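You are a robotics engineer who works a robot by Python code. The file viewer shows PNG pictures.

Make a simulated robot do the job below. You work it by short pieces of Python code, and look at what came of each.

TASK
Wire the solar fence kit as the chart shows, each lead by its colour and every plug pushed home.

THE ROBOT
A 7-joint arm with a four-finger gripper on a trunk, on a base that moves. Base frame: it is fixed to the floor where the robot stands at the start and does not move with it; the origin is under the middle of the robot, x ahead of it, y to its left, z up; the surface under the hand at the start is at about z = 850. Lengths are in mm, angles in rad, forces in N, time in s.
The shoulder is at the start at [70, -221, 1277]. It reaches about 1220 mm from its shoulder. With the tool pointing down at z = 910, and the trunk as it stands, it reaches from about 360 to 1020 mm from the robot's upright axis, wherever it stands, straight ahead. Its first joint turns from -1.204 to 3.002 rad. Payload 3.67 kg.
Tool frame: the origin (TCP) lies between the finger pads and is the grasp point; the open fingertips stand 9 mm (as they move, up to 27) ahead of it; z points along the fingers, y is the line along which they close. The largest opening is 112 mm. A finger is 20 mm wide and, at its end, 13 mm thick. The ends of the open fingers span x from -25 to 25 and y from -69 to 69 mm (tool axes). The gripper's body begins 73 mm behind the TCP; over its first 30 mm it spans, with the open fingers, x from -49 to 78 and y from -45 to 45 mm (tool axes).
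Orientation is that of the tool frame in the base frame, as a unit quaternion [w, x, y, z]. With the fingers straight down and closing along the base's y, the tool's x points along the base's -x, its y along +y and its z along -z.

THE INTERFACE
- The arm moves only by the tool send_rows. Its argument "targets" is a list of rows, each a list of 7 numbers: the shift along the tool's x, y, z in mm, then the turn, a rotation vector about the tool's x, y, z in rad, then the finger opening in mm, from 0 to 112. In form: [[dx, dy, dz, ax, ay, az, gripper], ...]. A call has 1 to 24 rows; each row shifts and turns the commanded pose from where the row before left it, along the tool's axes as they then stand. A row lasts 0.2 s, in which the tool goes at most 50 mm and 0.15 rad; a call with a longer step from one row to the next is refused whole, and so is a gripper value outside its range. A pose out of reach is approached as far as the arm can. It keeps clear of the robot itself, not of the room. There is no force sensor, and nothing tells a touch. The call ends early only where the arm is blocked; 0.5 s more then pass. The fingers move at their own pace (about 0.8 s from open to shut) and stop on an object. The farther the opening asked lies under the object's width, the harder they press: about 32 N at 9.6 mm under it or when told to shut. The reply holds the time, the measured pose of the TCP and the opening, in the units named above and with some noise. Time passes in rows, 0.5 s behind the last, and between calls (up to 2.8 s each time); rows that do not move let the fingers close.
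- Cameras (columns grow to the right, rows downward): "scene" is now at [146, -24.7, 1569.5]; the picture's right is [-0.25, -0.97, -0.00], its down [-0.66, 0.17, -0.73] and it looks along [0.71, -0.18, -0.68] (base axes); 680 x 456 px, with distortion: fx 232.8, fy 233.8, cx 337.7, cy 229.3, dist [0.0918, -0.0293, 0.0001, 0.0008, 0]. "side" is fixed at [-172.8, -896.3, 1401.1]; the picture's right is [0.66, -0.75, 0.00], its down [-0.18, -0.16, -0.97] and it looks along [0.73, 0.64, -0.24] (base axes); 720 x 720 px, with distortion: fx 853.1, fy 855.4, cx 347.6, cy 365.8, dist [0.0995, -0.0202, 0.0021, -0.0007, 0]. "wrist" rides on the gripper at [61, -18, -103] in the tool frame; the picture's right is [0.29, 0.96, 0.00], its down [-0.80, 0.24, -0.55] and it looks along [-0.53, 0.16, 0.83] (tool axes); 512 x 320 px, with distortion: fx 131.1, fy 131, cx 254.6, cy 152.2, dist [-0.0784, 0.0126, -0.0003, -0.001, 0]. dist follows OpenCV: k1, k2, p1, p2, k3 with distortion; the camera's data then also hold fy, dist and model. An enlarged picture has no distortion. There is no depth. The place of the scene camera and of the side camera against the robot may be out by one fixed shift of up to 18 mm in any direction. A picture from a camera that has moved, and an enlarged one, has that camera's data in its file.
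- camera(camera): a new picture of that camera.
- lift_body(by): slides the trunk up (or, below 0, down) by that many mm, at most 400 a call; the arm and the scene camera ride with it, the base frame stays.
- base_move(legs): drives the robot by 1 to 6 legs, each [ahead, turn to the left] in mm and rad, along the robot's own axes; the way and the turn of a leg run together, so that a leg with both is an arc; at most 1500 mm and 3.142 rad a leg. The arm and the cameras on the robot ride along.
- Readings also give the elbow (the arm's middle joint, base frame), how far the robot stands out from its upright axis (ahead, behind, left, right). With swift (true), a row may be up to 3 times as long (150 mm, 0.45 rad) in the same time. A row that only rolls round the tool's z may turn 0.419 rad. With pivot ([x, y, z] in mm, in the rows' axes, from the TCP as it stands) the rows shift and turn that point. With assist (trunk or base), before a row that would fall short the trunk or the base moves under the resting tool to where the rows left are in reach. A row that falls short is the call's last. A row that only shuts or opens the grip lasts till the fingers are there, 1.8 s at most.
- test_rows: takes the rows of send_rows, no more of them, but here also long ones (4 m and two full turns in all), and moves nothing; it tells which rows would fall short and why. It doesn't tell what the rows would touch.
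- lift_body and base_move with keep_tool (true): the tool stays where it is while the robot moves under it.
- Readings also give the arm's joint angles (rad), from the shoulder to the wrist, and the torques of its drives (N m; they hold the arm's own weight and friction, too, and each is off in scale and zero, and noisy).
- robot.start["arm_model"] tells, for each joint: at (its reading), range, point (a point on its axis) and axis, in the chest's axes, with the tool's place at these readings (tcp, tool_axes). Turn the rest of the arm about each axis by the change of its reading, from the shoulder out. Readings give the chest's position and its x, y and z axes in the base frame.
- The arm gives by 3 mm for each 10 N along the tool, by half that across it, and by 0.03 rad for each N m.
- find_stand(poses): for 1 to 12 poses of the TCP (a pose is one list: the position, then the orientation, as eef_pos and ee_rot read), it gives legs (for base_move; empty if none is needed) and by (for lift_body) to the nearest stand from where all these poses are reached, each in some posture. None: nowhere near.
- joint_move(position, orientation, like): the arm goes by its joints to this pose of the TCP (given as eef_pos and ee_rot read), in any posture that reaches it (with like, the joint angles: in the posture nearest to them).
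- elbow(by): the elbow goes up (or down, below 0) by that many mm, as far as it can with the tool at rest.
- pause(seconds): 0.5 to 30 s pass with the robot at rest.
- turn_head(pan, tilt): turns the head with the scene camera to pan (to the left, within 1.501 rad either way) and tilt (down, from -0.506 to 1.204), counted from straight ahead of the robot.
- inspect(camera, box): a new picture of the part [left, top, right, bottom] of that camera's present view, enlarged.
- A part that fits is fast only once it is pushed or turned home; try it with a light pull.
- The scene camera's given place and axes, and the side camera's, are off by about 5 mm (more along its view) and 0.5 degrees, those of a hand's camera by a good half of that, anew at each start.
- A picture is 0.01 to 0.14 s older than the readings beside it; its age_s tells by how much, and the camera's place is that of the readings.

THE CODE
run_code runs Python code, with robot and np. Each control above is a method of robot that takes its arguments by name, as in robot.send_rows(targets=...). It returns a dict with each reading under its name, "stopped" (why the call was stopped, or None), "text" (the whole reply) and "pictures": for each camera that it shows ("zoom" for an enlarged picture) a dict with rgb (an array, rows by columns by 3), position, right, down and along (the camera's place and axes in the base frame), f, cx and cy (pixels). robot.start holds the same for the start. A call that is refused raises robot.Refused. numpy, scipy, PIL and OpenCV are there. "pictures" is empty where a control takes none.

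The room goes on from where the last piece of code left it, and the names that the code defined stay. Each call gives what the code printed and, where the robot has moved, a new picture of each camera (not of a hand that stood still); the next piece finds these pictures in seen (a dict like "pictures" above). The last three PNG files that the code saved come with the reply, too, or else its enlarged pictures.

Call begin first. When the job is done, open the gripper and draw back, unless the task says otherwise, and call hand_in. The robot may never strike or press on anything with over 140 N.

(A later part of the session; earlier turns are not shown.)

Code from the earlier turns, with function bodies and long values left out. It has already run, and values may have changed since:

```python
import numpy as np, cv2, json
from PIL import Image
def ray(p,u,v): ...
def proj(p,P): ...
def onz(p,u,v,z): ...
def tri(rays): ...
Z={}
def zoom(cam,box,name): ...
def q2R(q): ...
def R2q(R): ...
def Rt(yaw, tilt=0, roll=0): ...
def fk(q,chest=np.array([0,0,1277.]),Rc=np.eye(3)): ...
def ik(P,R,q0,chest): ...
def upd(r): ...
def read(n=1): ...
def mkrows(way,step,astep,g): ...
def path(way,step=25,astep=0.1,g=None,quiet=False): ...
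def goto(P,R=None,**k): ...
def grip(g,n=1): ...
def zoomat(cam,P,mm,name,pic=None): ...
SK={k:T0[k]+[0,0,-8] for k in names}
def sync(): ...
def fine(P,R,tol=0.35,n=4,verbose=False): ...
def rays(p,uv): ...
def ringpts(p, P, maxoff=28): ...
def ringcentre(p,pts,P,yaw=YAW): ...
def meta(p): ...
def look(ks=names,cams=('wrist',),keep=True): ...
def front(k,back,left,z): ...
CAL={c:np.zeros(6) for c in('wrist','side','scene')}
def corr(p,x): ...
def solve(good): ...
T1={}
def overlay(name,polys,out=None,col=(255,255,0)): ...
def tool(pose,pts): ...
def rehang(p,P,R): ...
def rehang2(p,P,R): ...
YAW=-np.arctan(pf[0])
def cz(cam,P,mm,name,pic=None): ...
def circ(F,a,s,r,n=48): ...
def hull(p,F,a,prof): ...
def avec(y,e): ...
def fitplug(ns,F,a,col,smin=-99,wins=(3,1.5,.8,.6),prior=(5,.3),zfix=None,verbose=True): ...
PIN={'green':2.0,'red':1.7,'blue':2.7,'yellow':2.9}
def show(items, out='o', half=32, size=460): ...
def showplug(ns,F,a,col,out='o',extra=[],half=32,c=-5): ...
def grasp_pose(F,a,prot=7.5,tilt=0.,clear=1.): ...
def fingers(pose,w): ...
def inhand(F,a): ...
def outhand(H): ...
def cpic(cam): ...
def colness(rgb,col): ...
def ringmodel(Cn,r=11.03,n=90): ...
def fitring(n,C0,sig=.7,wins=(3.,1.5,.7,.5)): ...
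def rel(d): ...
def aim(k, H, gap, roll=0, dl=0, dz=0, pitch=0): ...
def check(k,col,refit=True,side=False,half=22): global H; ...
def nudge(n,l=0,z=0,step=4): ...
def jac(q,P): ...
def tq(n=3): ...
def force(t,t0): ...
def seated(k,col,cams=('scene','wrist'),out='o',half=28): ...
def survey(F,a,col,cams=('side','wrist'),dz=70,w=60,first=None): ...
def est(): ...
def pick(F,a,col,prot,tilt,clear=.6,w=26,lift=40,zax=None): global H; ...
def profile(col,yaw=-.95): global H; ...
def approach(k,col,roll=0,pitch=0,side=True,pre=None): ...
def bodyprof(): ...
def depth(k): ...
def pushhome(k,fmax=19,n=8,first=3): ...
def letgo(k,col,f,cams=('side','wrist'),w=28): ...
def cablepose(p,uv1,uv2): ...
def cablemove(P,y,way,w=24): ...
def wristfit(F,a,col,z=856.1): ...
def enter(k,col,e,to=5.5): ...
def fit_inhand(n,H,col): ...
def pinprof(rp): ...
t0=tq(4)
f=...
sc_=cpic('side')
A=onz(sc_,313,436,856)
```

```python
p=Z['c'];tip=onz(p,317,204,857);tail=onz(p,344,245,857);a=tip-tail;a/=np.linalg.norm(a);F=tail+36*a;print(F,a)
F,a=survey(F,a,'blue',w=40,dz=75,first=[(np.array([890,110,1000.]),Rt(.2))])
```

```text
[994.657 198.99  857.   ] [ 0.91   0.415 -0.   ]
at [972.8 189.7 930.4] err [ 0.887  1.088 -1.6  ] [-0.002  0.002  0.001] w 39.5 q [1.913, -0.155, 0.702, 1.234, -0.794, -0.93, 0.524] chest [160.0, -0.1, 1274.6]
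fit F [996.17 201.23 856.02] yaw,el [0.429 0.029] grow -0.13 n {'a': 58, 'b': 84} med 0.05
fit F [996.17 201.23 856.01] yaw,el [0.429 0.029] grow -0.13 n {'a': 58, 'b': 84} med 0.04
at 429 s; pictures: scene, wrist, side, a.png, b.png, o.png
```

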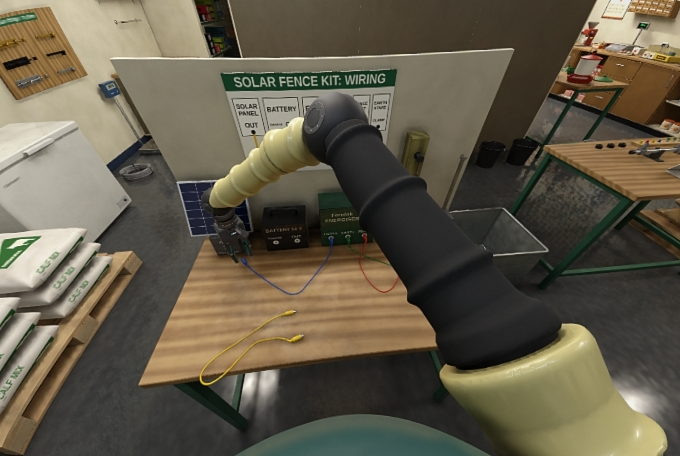

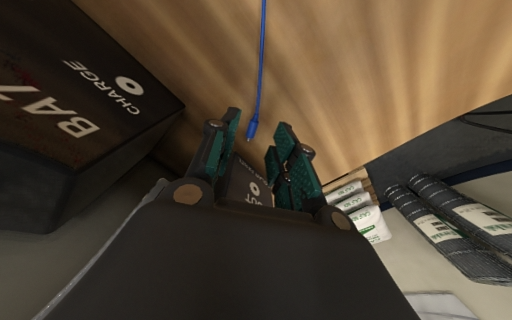

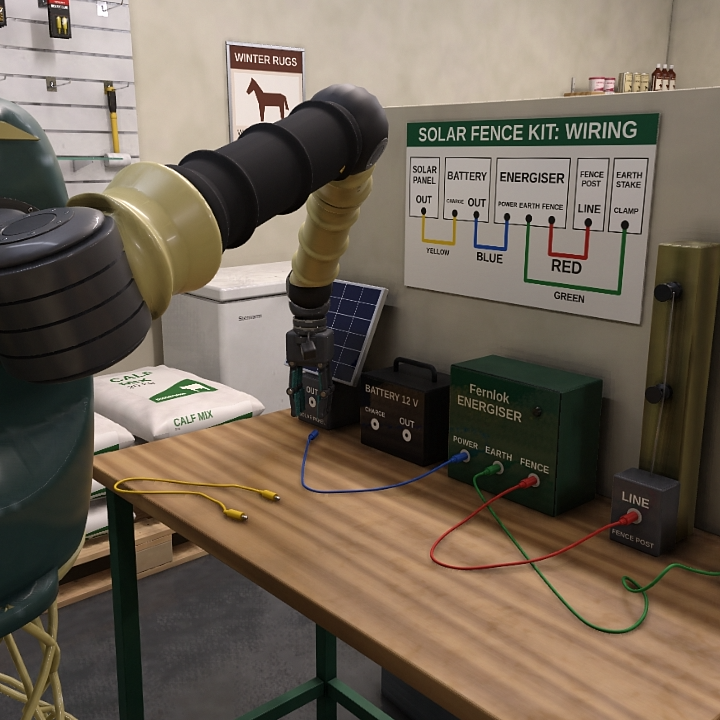

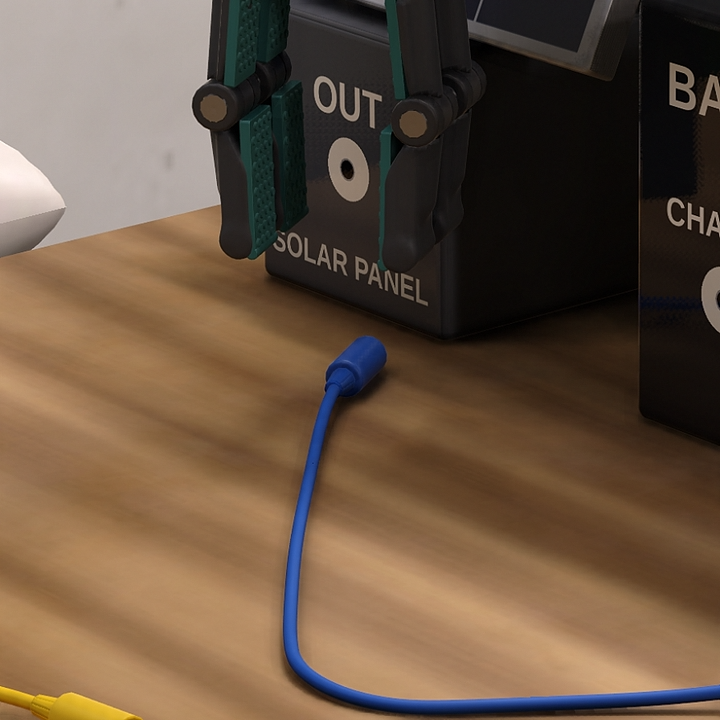

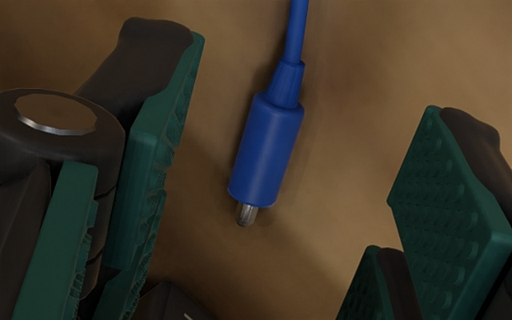

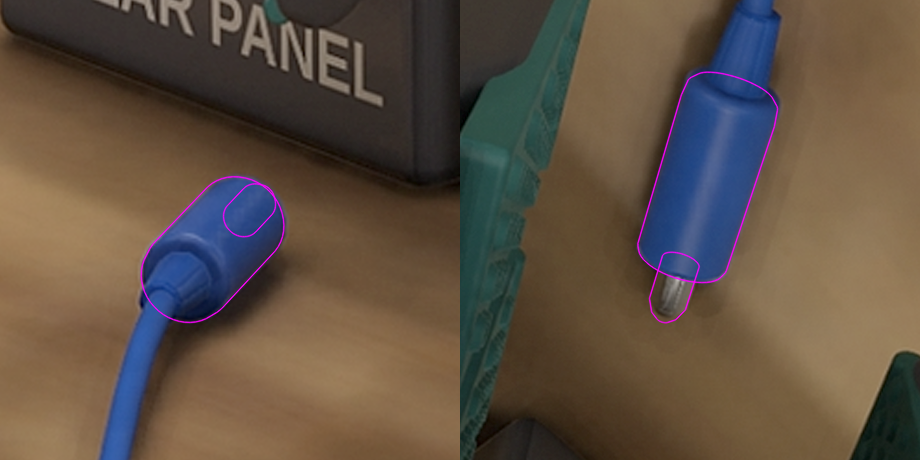

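```python
F[2]=856.1;a=avec(.429,0);pick(F,a,'blue',10,.03,w=28,lift=35);Image.open('o.png').save('o1.png')
path([(np.array([930,140,950.]),Rt(.2,.03)),(np.array([905,20,985.]),Rt(-.7,.03))],step=15,astep=.08)
H1=profile('blue')
```

```text
fit F [995.08 201.16 856.17] yaw,el [ 0.442 -0.   ] grow -0.05 n {'b': 79} med 0.1
offsets [ 0.545  1.363 -0.447] [-0.632  1.719 -1.96 ] visual [-1.308 -0.534  0.   ]
down err [ 0.365 -2.485  0.034] tq [54.4, 7.57, 10.0, -8.54, 0.03, -0.12, 0.09]
w 17.2
w 12.7
fit F [995.96 199.21 891.38] yaw,el [ 0.419 -0.004] grow 0.01 n {'b': 30} med 0.09
w 12.7 H [-35.141   0.45   22.434] (array([-34.484,   0.224,  22.434]), array([-1.   , -0.009,  0.03 ]))
at [908.1  19.6 983.2] err [ 3.1 -0.4 -1.8] [ 0.001  0.002 -0.   ] w 12.7 q [2.239, -0.077, 0.419, 1.686, -0.529, -0.637, 1.456] chest [160.1, -1.5, 1277.8]
fit F [934.87  -0.92 961.75] yaw,el [-0.682  0.   ] grow -0.1 n {'a': 24, 'b': 35} med 0.06
was (array([-34.484,   0.224,  22.434]), array([-1.   , -0.009,  0.03 ])) now (array([-33.357,   1.134,  22.469]), array([-0.999,  0.016,  0.03 ]))
at 441 s; pictures: scene, wrist, side, a.png, b.png, o.png
```

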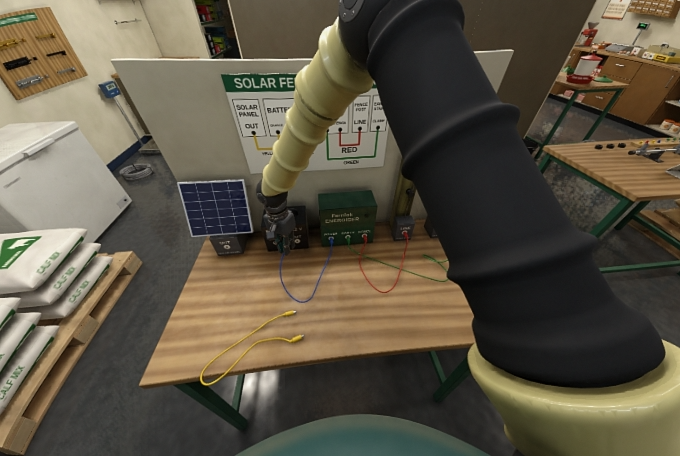

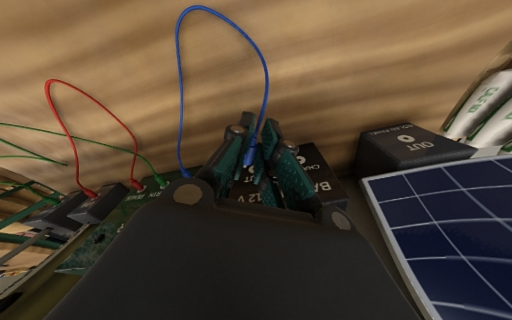

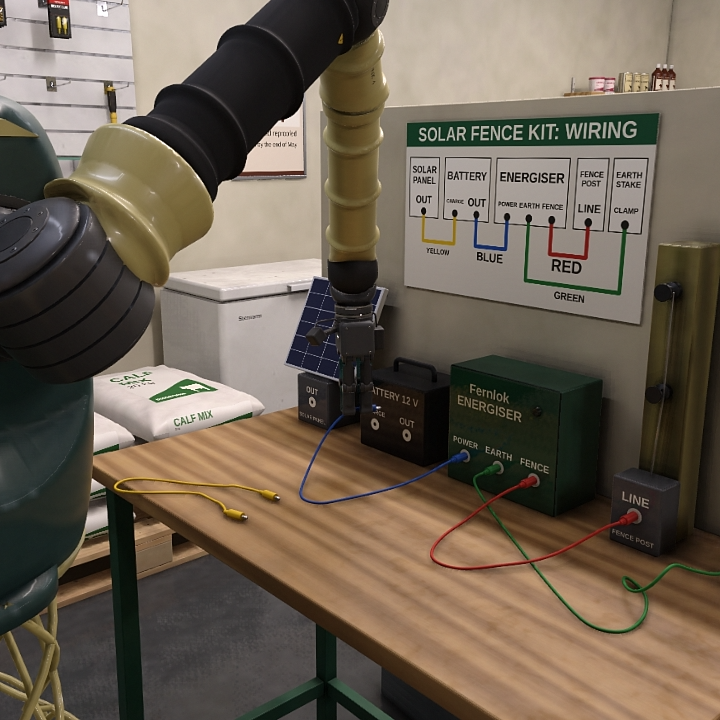

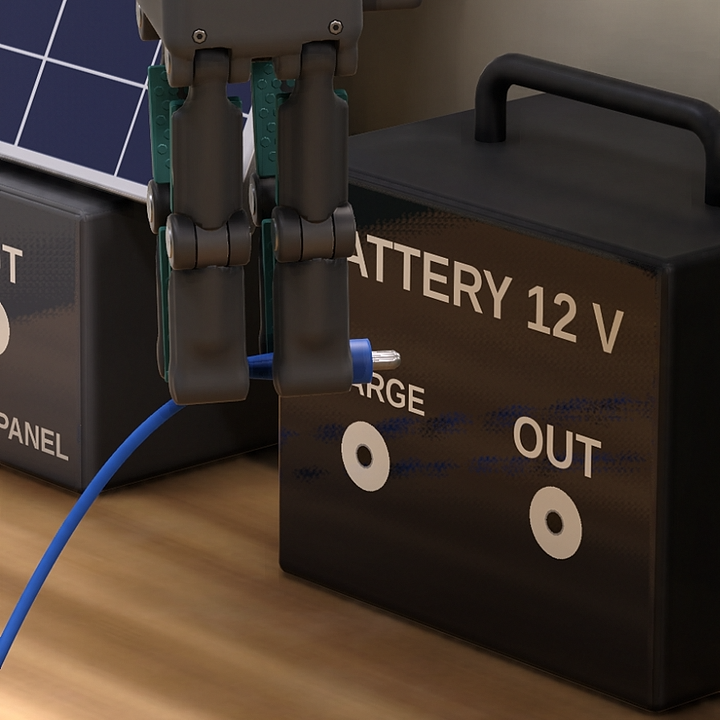

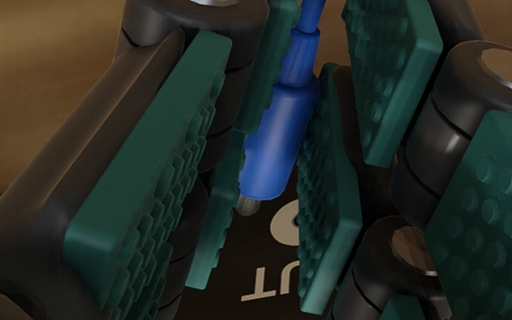

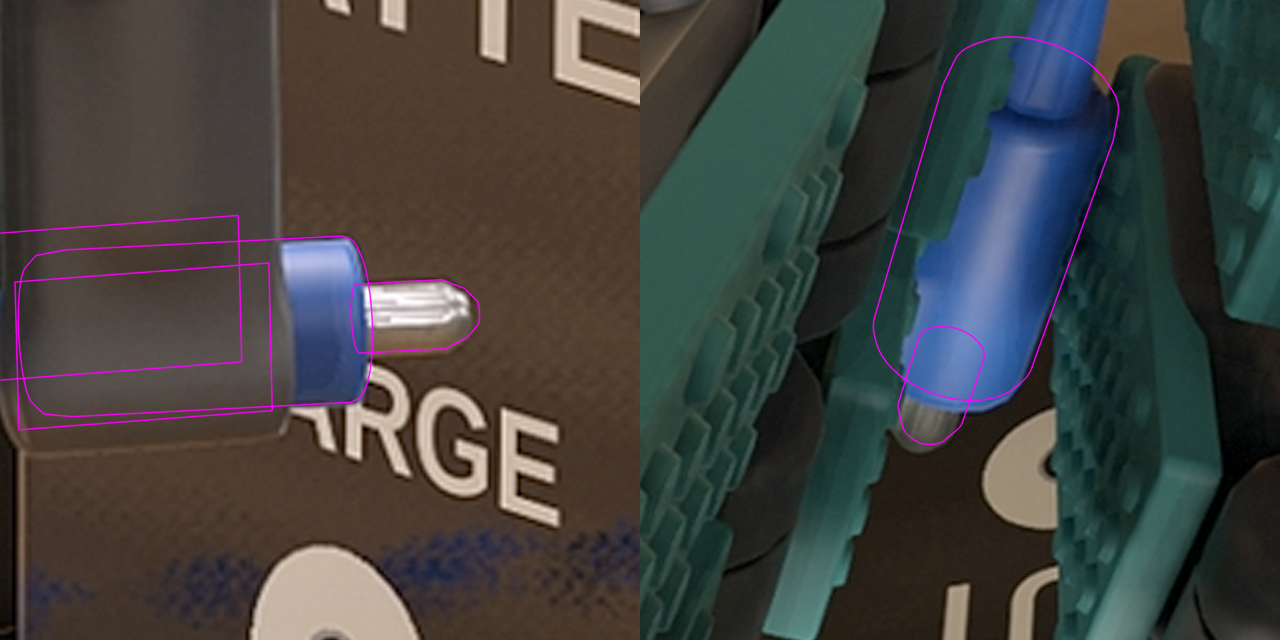

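```python
H=(np.array([-34.4,.45,22.4]),np.array([-.9996,0,.029]));H=fit_inhand('b',H,'blue');print(H)
e=approach('bout','blue',pre=[(np.array([895,0,960.]),Rt(-.3,.03))]);t0=tq(4)
```

```text
fit F [935.66  -1.97 962.21] yaw,el [-0.692  0.002] grow 0.02 n {'b': 37} med 0.04
(array([-34.913,   0.89 ,  22.4  ]), array([-1.   ,  0.006,  0.028]))
at [934.  -10.6 917.5] err [ 2.22   0.258 -3.662] [0.002 0.004 0.001] w 12.7 q [2.091, 0.03, 0.457, 1.623, -0.75, -0.635, 0.99] chest [159.5, -0.7, 1274.2]
camalt(n,l,z) [-0.418 -0.728  0.596] ring-SK [-0.144  0.672 -0.127] 57 
TIP-RING (n,l,z) [-21.97    0.126  -3.339] axis [ 1.     0.001 -0.002]
moved [ 9.828 -0.235  5.1  ] S-C [ 1.795  0.6   -0.934] w 12.7 tq [52.57, 5.6, 8.53, -8.5, 0.05, -0.13, 0.18]
camalt(n,l,z) [-0.262 -0.403 -1.004] ring-SK [-0.608 -0.482  1.629] 48 
TIP-RING (n,l,z) [-11.677   1.044   0.004] axis [ 1.     0.001 -0.002]
moved [ 6.897 -1.657 -1.   ] S-C [ 1.015 -0.326 -1.931] w 12.7 tq [53.76, 4.13, 8.44, -7.84, 0.09, -0.11, 0.2]
camalt(n,l,z) [-0.614 -0.048 -0.404] ring-SK [-0.316 -0.803  0.838] 45 
TIP-RING (n,l,z) [-5.072 -0.292 -0.205] axis [ 1.     0.001 -0.002]
at 449 s; pictures: scene, wrist, side, b.png, a.png, o.png
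```

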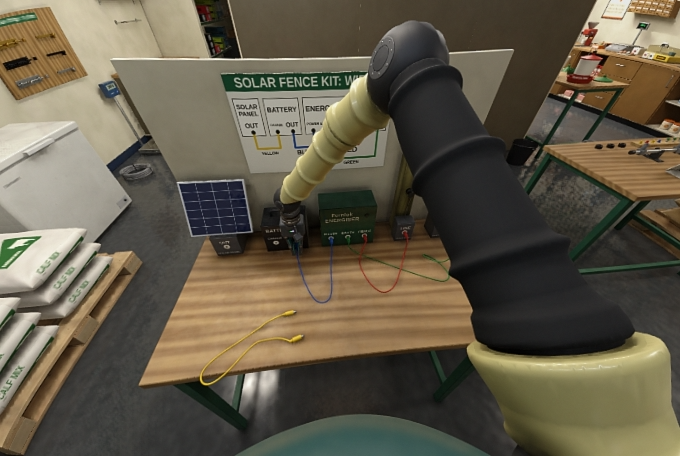

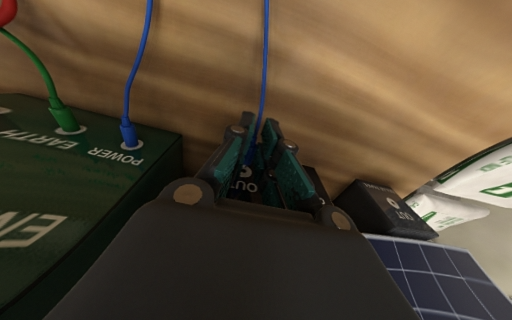

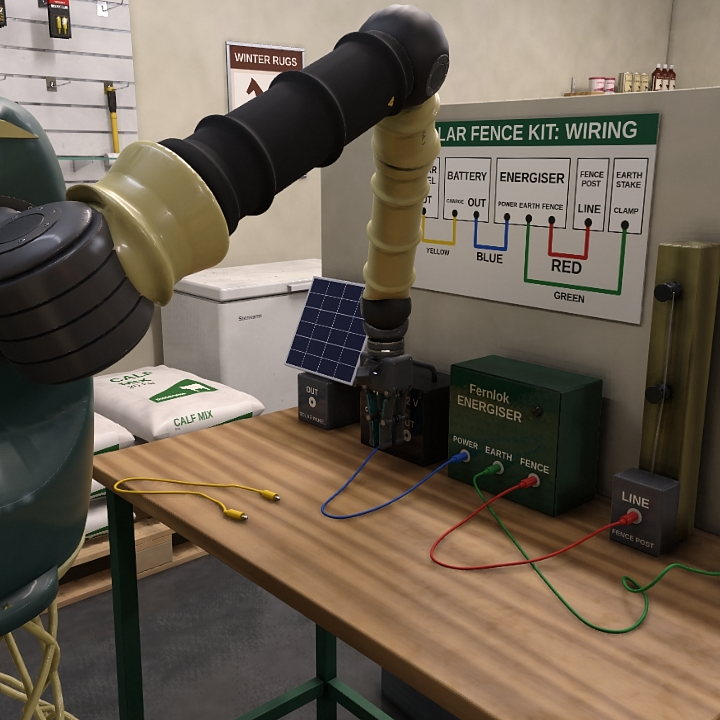

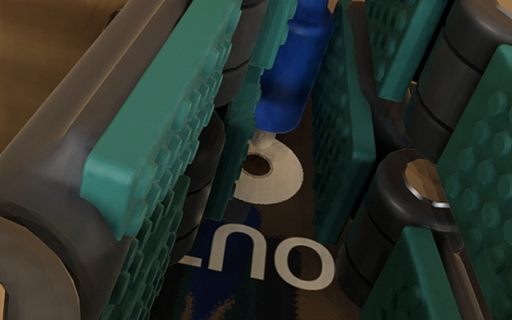

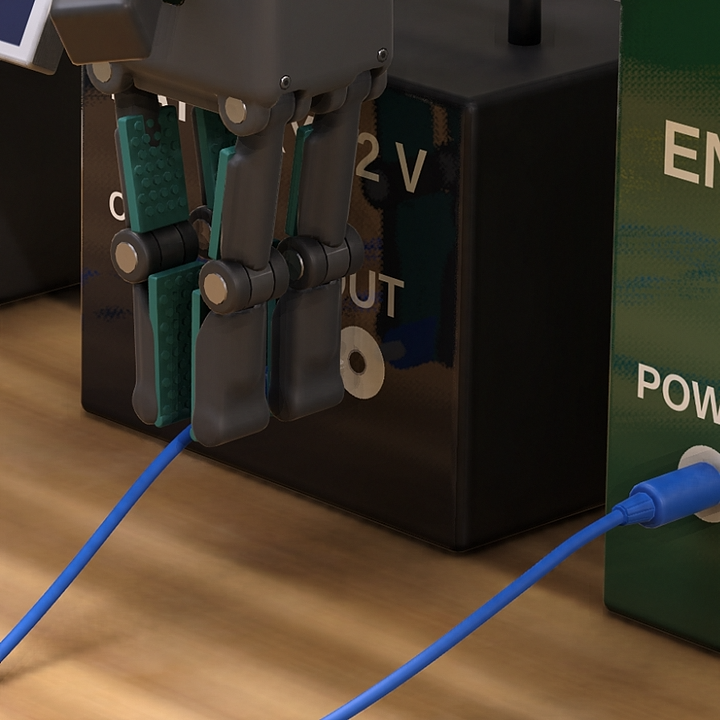

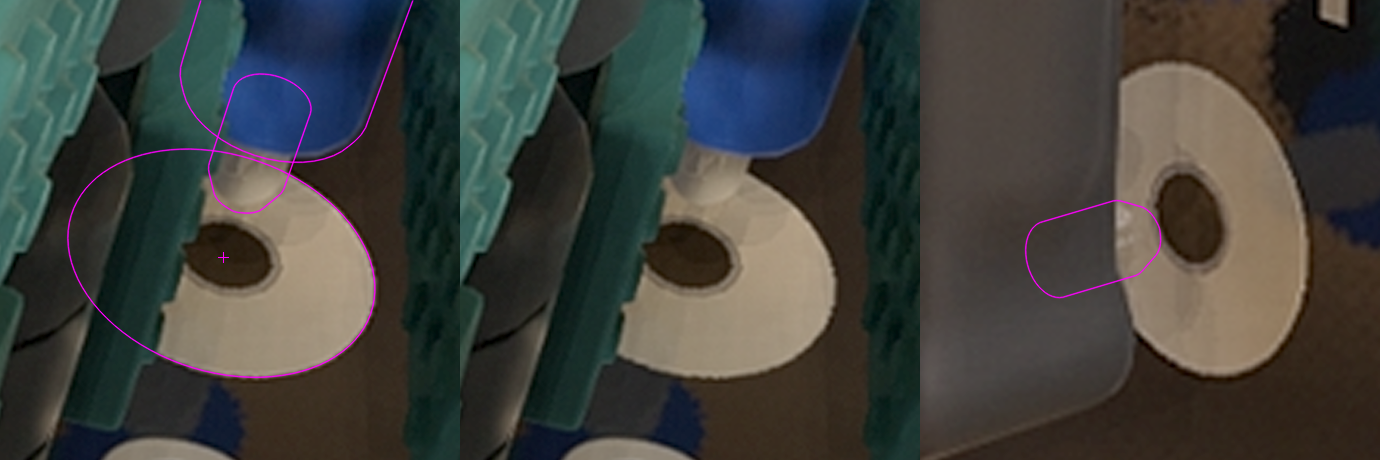

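```python
e,f=enter('bout','blue',e+[0,-.3,0],to=3.8);Image.open('o.png').save('o2.png')
if f[0]<6.5:
    f=pushhome('bout',n=9,first=2);e=check('bout','blue',refit=False,half=16)
    for n in('o1','o2','o'): Image.open(n+'.png').save(n+'_.png')
```

```text
moved [3.763 0.529 1.8  ] S-C [ 0.506 -0.093 -0.333] w 12.7 tq [54.04, 3.98, 8.39, -8.4, 0.12, -0.12, 0.07]
camalt(n,l,z) [ 0.477  0.812 -1.104] ring-SK [-1.424 -0.649  2.108] 39 
TIP-RING (n,l,z) [-0.201  0.083  0.225] axis [ 1.     0.001 -0.002]
moved [ 3.636  0.713 -1.2  ] S-C [ 0.142  0.653 -1.443] w 12.7 tq [55.72, 5.77, 7.75, -8.91, -0.31, -0.16, 0.25]
F [ 1.943 -2.151  1.292]
camalt(n,l,z) [ 1.131 -1.139 -0.009] ring-SK [-2.357 -0.352  2.28 ] 27 
TIP-RING (n,l,z) [ 4.319  0.718 -1.24 ] axis [ 1.     0.005 -0.004]
depth [3.6 0.6 0.5] F [ 4.4 -1.1  0.5] res [ 0.1 -0.3 -0.   0.  -0.  -0.  -0. ] 12.7
depth [6.1 0.5 0. ] F [ 8.2 -1.3 -0.3] res [ 0.2  0.1  0.2  0.3 -0.1  0.  -0. ] 12.7
depth [5.3 0.5 0.6] F [10.4 -1.5  0.3] res [ 0.2 -0.2  0.2  0.3 -0.1  0.  -0. ] 12.7
depth [ 9.1 -0.1  1.1] F [ 8.7 -2.  -1.2] res [ 0.4 -0.5  0.2  0.4 -0.1  0.   0. ] 12.7
depth [10.2  0.8  0.2] F [ 9.3 -1.6 -1.4] res [ 0.1 -0.4  0.2  0.2 -0.1 -0.  -0. ] 12.7
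depth [10.6  0.7  0.5] F [14.7 -1.8 -1.3] res [ 0.3 -0.2  0.3  0.4 -0.1 -0.  -0.1] 12.7
depth [10.7  1.  -0.5] F [20.3  0.  -1.3] res [ 0.5 -0.6  0.5  0.7 -0.2  0.   0. ] 12.7
camalt(n,l,z) [-0.196  0.227 -1.324] ring-SK [0.147 0.298 0.152] 18 
TIP-RING (n,l,z) [10.698  0.573  0.023] axis [ 1.     0.005 -0.01 ]
at 462 s; pictures: scene, wrist, side, o1_.png, o2_.png, o_.png
```

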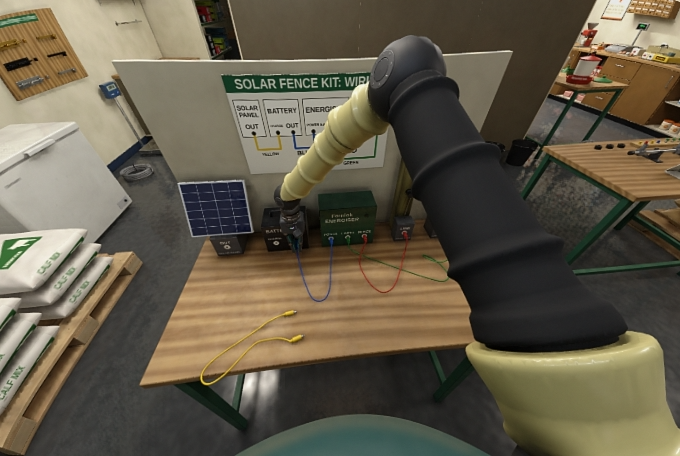

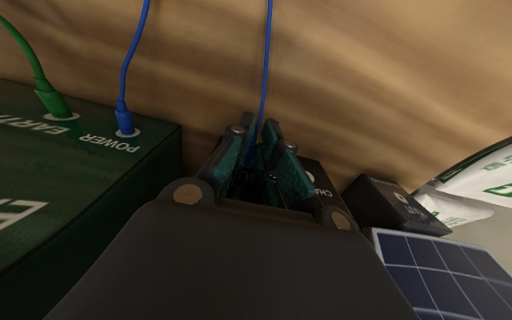

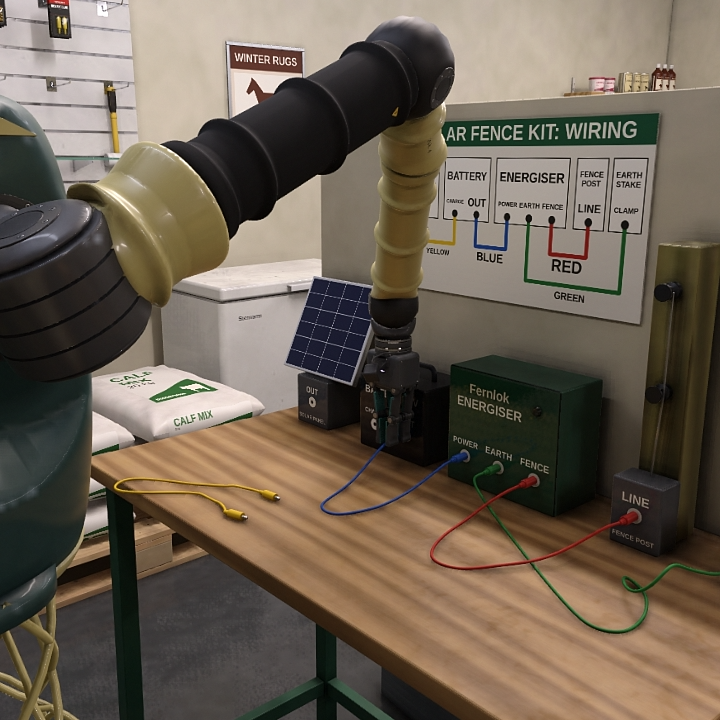

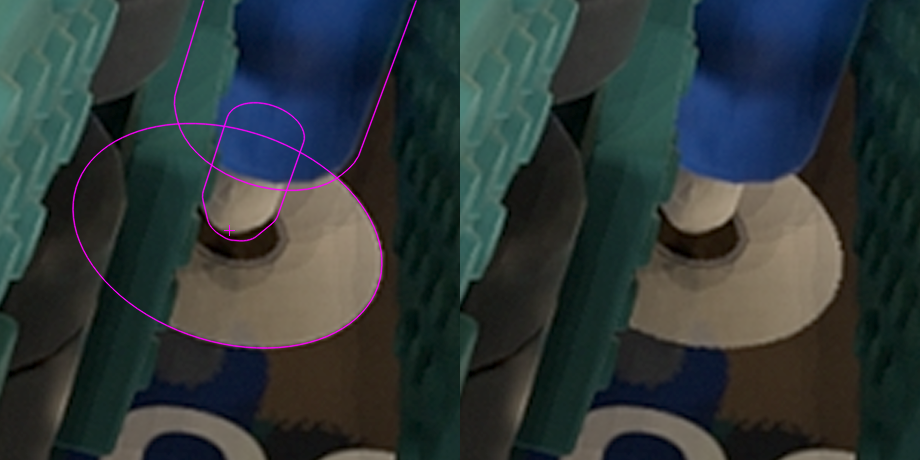

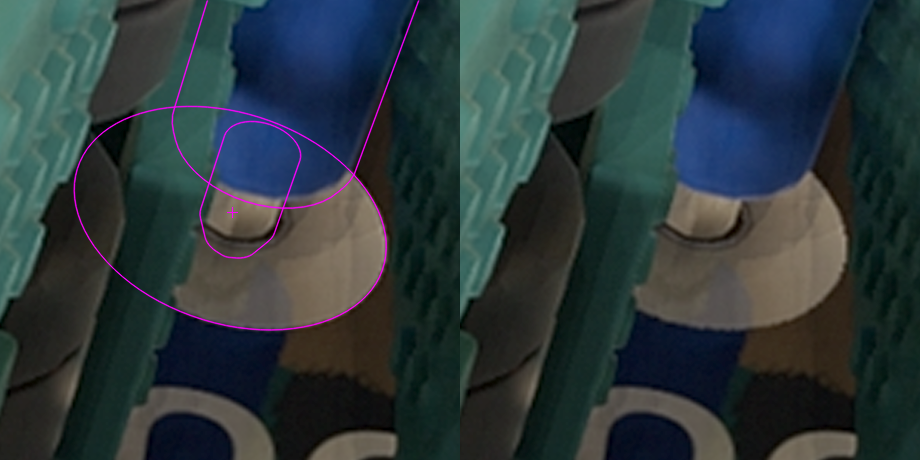

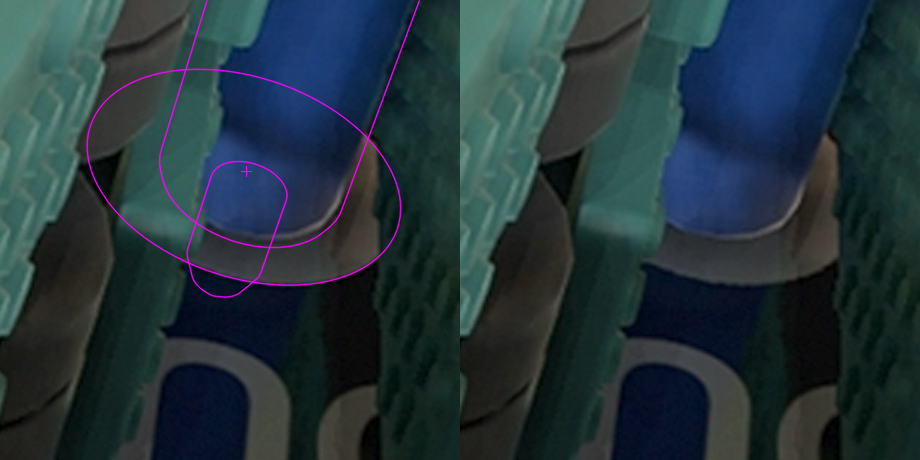

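```python
letgo('bout','blue',f)
goto([850,-130,1010],Rt(-.4,0,0),step=20,astep=.08);read(1)
cz('scene',[680,70,856],130,'c');cz('side',[680,50,856],90,'a')
```

```text
pull [-5.1 -2.5  0.9] [10.4  0.4  0.8]
w 27.5
at [934.3 -11.8 995.7] err [ 2.849 -0.427 -2.813] [-0.002  0.    -0.001] w 27.5 q [2.19, 0.068, 0.503, 1.649, -0.721, -0.726, 0.972] chest [160.0, -0.6, 1276.9]
at [ 854.1 -131.2 1008.4] err [ 4.1 -1.2 -1.6] [-0.    -0.002 -0.001] w 27.5 q [2.342, 0.192, 0.349, 1.923, -0.716, -0.599, 1.138] chest [160.4, -1.4, 1277.2]
at 470 s; pictures: scene, wrist, side, o.png, c.png, a.png
```

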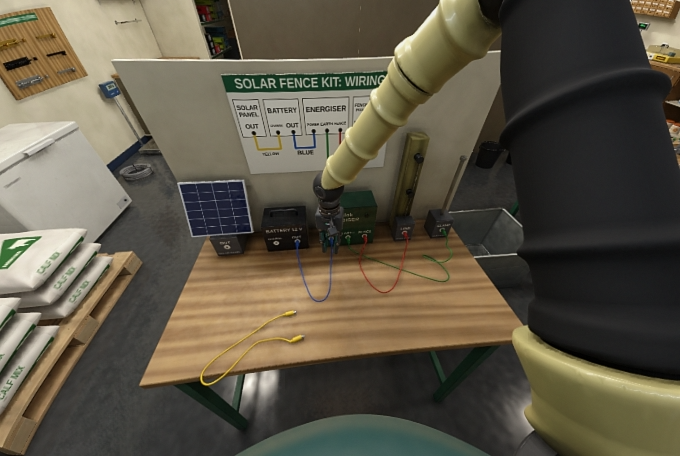

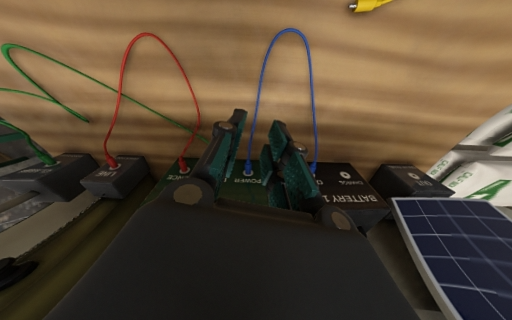

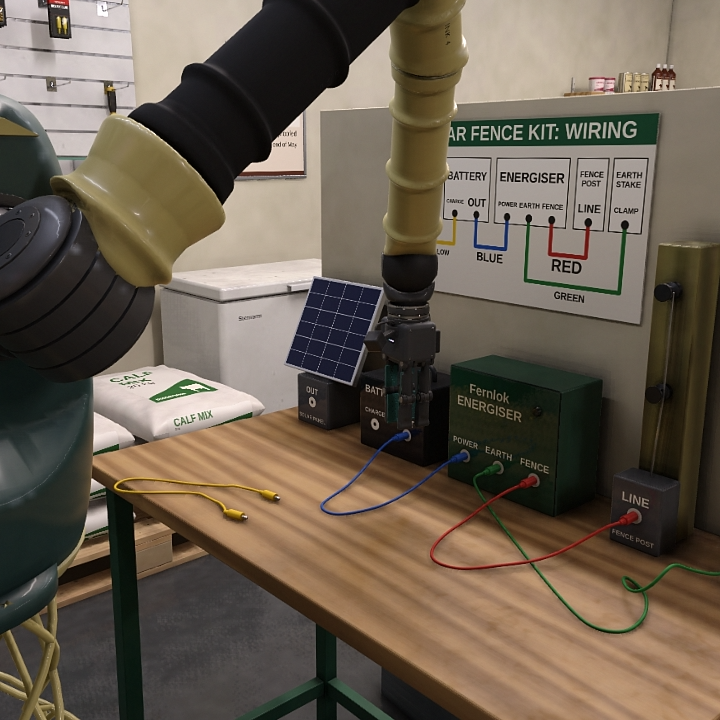

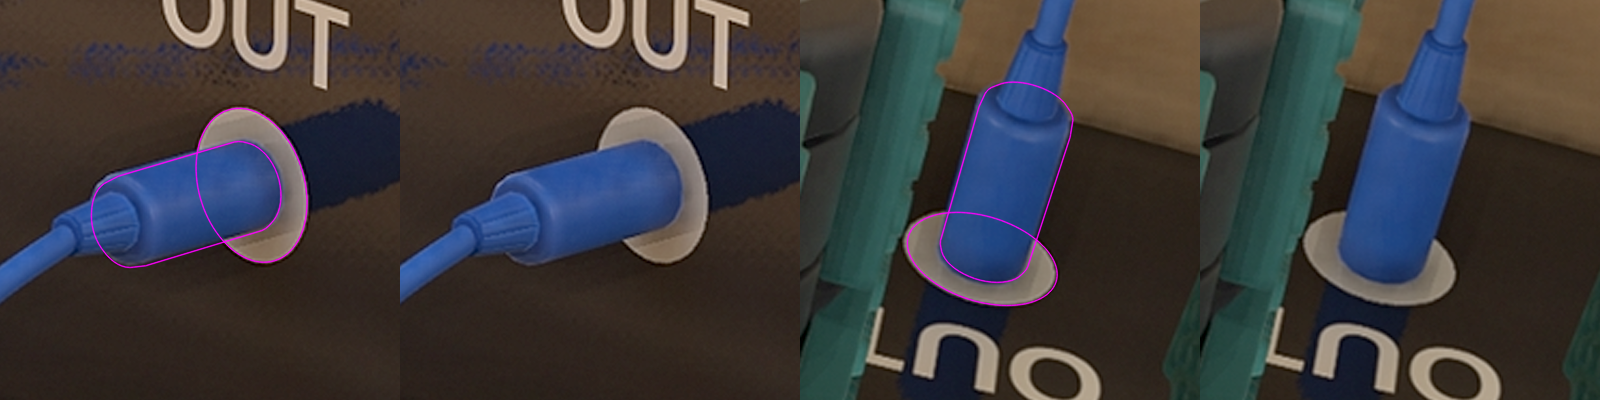

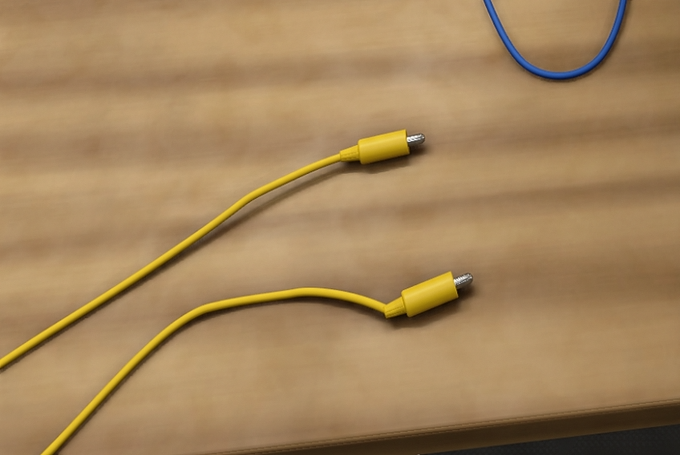

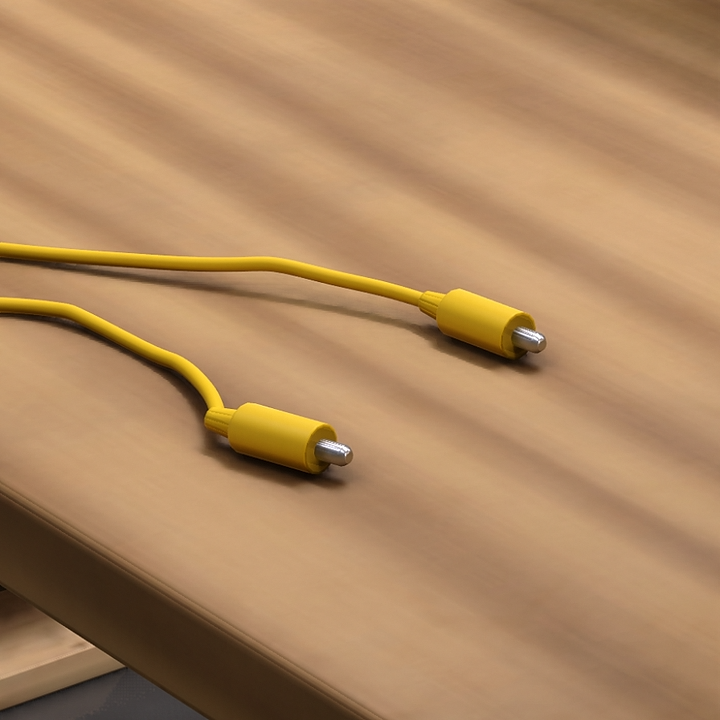

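```python
p=Z['c'];Fy=onz(p,408,141,856.1);tail=onz(p,341,156,856.1);a=Fy-tail;print(Fy,np.linalg.norm(a));a/=np.linalg.norm(a);y=np.arctan2(a[1],a[0]);print(y)
Pg,Rg=grasp_pose(Fy,a,10,.03,.6)
way=[(np.array([780,0,980.]),Rt(-1.0)),(Fy-25*a+[0,0,65],Rt(y)),(Pg,Rg),(Pg+[0,0,40],Rg)]
rows,_=mkrows(way,100,.5,40);t=robot.test_rows(targets=rows);print(t['text'])
if 'every row' in t['text']:
    path([way[0],way[1]],step=22,astep=.1,g=40);read(1);F,a=wristfit(Fy,a,'yellow');print(F,a)
```

```text
[721.254  29.103 856.1  ] 36.094016944857565
-1.5791866570891038
every row is in reach
at [724.9  51.3 919.3] err [ 3.437 -2.802 -1.8  ] [-0.007  0.001  0.003] w 39.5 q [2.332, -0.281, 0.414, 2.049, -0.45, -0.284, 2.492] chest [160.3, -1.6, 1277.2]
fit F [721.38  27.86 857.15] yaw,el [-1.58  0.  ] grow 0.14 n {'b': 71} med 0.04
[721.076  28.394 856.101] [-0.009 -1.     0.   ]
at 474 s; pictures: scene, wrist, side, b.png, o.png
```

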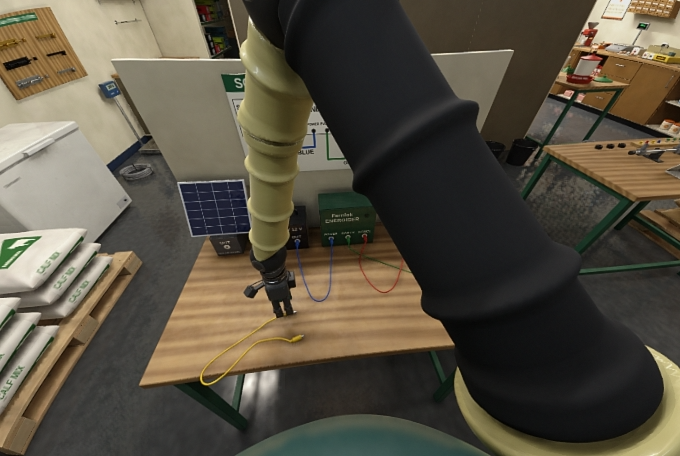

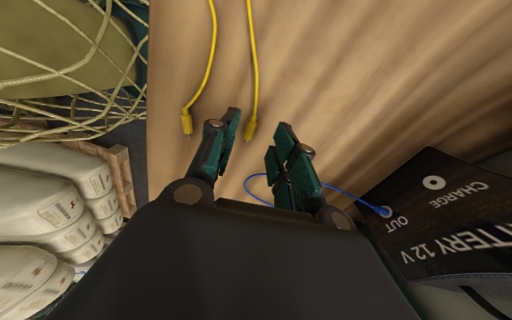

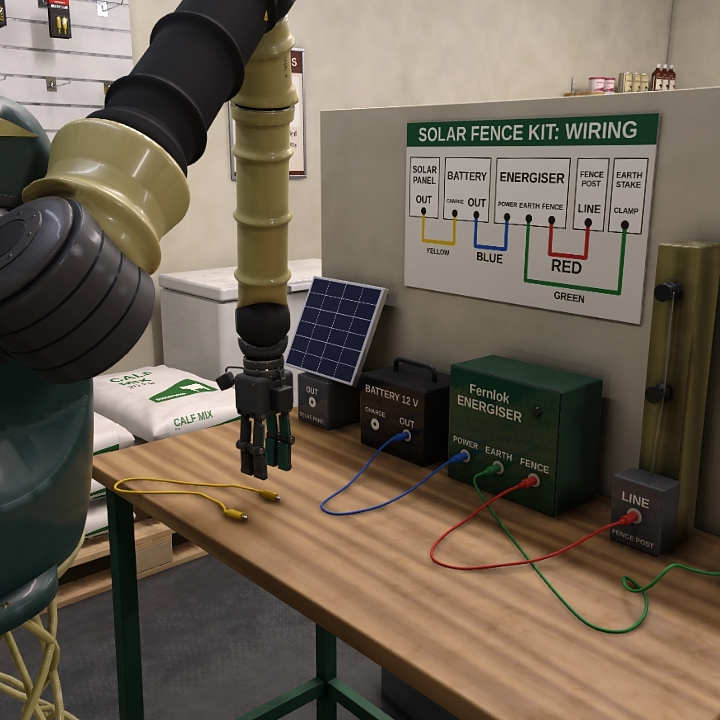

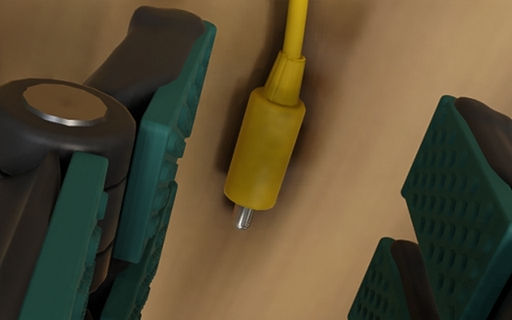

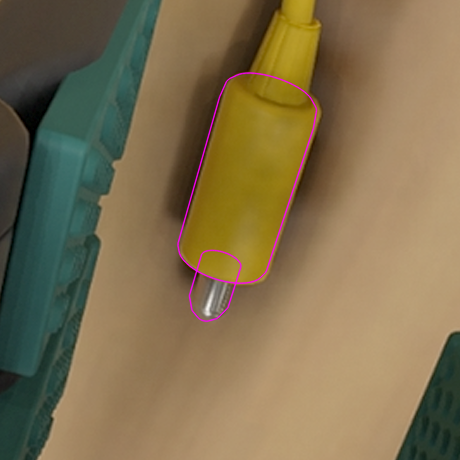

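```python
PIN['yellow']=2.7
s0=corr(robot.start['pictures']['scene'],CAL['scene']);d0=corr(robot.start['pictures']['side'],CAL['side'])
P,e_=tri([ray(s0,244,159.5),ray(d0,384,289)]);print('panel top',rel(P-SK['solar']),e_,'bottom',rel(T1['panel_r']-SK['solar']))
pick(F,a,'yellow',10,.03,w=28,lift=35);Image.open('o.png').save('o1.png')
path([(np.array([770,110,950.]),Rt(-1.1,.03)),(np.array([870,200,955.]),Rt(-.72,.03))],step=15,astep=.08)
H1=profile('yellow')
```

```text
panel top [ 100.509 -101.943  232.903] [0.09074927260564059, 0.09074927260513553] bottom [  11.466 -109.842   55.551]
fit F [722.36  28.12 856.25] yaw,el [-1.565  0.   ] grow 0.1 n {'b': 76} med 0.07
offsets [ 2.136 -0.191 -1.665] [ 2.08  -0.168 -1.89 ] visual [-0.04   0.093  0.   ]
down err [-0.404 -0.652 -0.132] tq [38.55, 14.28, 2.64, -2.71, 0.13, -0.12, 0.12]
w 17.8
w 12.8
fit F [719.94  29.47 891.3 ] yaw,el [-1.576 -0.001] grow 0.06 n {'b': 38} med 0.04
w 12.8 H [-35.084   0.45   22.574] (array([-35.398,   0.177,  22.574]), array([-1.   ,  0.   ,  0.029]))
at [870.1 198.7 952.6] err [ 0.1 -1.3 -2.4] [-0.006 -0.006  0.009] w 12.8 q [2.079, -0.19, 0.688, 1.531, -0.813, -0.787, 1.866] chest [159.7, -0.3, 1276.4]
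fit F [898.99 177.46 931.65] yaw,el [-0.699  0.207] grow -0.02 n {'a': 8, 'b': 10} med 0.2
was (array([-35.398,   0.177,  22.574]), array([-1.   ,  0.   ,  0.029])) now (array([-34.972,   2.693,  22.011]), array([-0.986,  0.016, -0.168]))
at 485 s; pictures: scene, wrist, side, a.png, b.png, o.png
```

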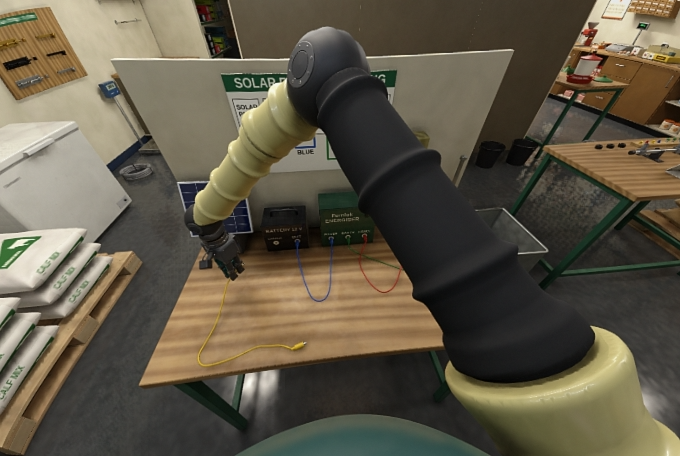

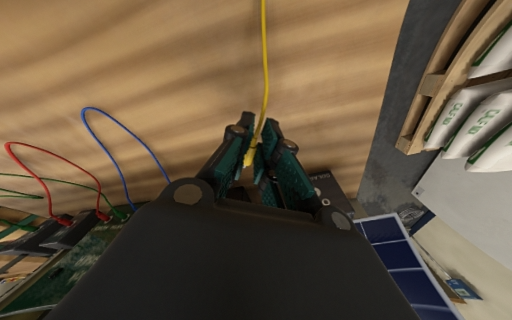

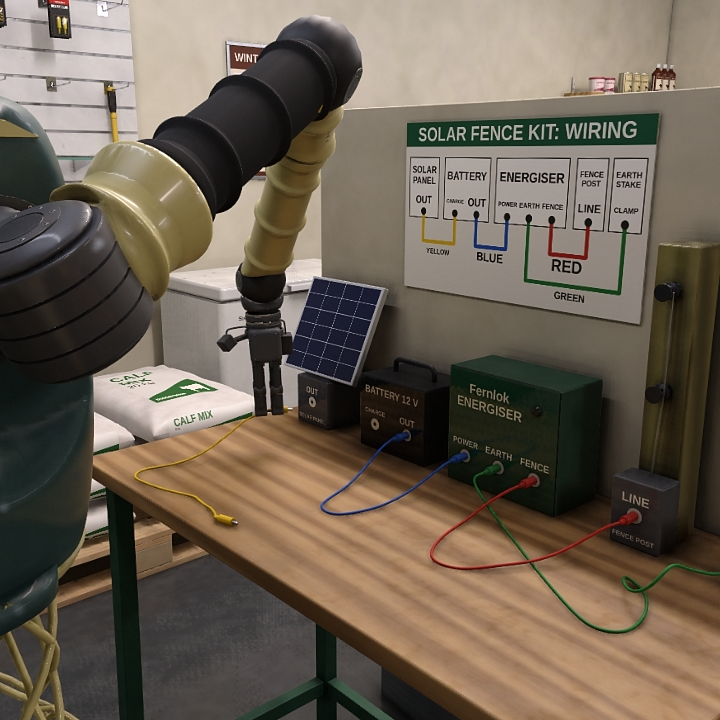

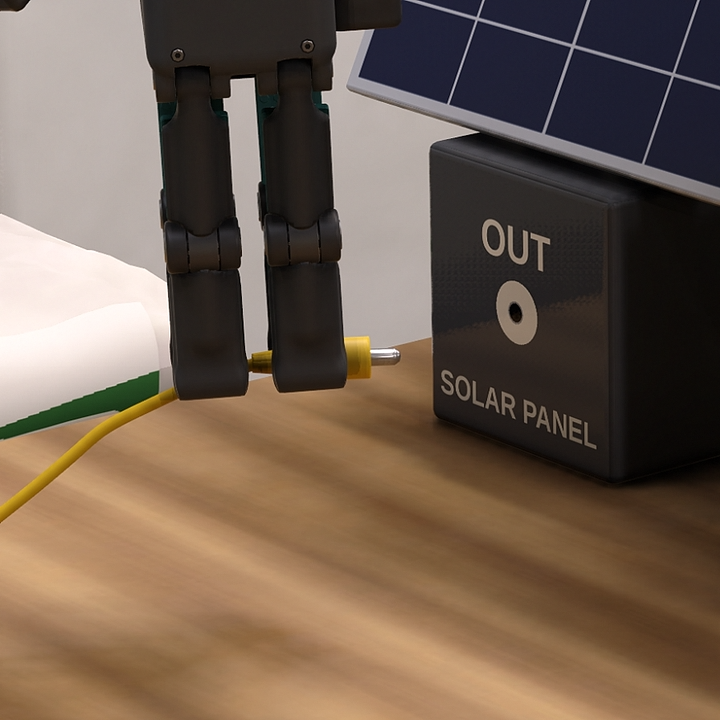

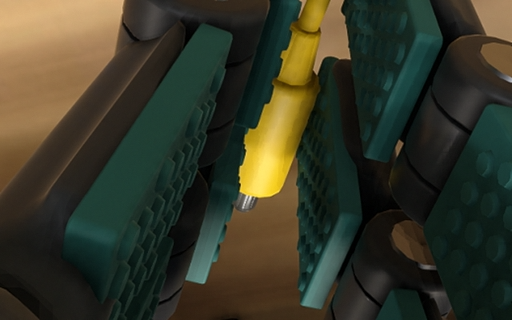

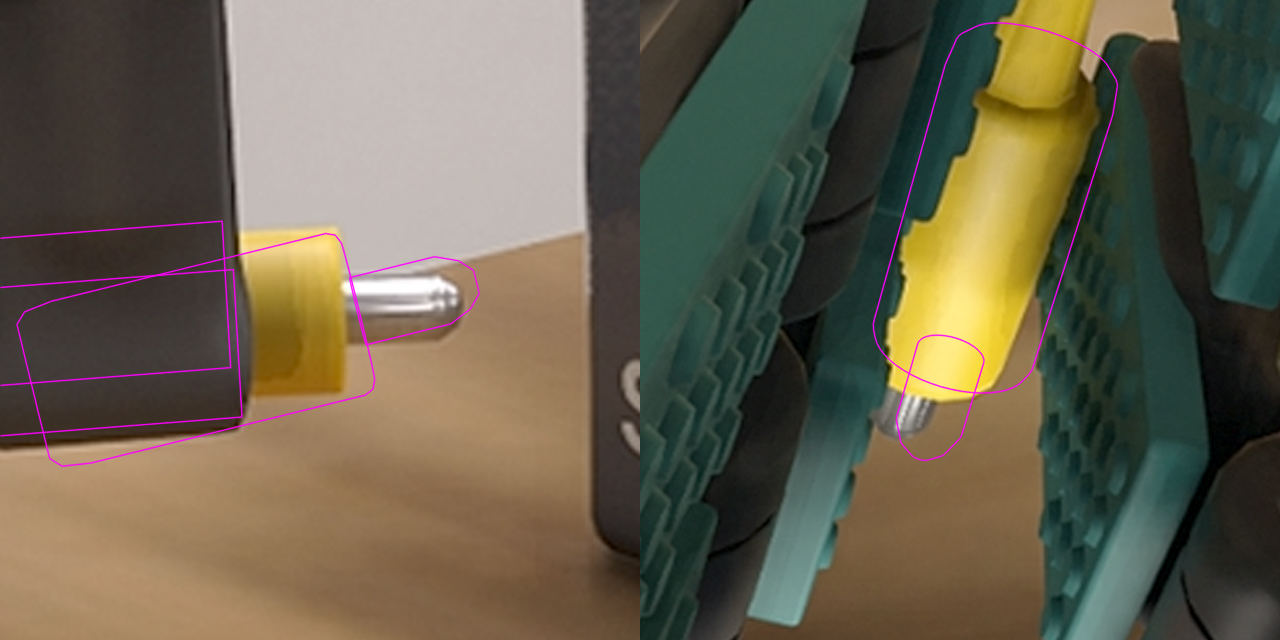

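```python
H=(np.array([-34.95,.25,22.15]),np.array([-.9996,0,.029]))
pre=[(np.array([900,245,945.]),Rt(-.3,.03))]
rows,_=mkrows(pre+[aim('solar',H,70),aim('solar',H,-20)],100,.5,0);print(robot.test_rows(targets=rows)['text'])
e=approach('solar','yellow',pre=pre);t0=tq(4)
```

```text
every row is in reach
at [971.8 257.5 917.2] err [ 1.758 -1.264 -3.731] [-0.    -0.001  0.003] w 12.8 q [1.827, -0.229, 0.785, 1.107, -0.901, -0.99, 1.169] chest [159.9, 0.3, 1274.7]
camalt(n,l,z) [-0.736  1.044  0.254] ring-SK [-0.063 -0.715 -0.463] 58 
TIP-RING (n,l,z) [-22.183  -0.262  -3.221] axis [1.    0.003 0.001]
moved [10.33   2.663  3.   ] S-C [ 1.88   1.319 -3.308] w 12.8 tq [56.44, 7.36, 11.28, -8.67, 0.12, 0.03, 0.18]
camalt(n,l,z) [-1.361  0.556 -1.119] ring-SK [0.945 0.262 0.267] 50 
TIP-RING (n,l,z) [-12.864   1.468  -0.956] axis [1.    0.004 0.001]
moved [ 9.516 -0.885  0.7  ] S-C [ 2.531  1.462 -3.277] w 12.8 tq [57.1, 7.0, 11.96, -8.61, -0.01, -0.11, 0.19]
camalt(n,l,z) [-0.445 -0.171  0.586] ring-SK [0.176 0.385 0.209] 39 
TIP-RING (n,l,z) [-2.533  0.33  -0.102] axis [1.    0.001 0.003]
at 494 s; pictures: scene, wrist, side, b.png, a.png, o.png
```

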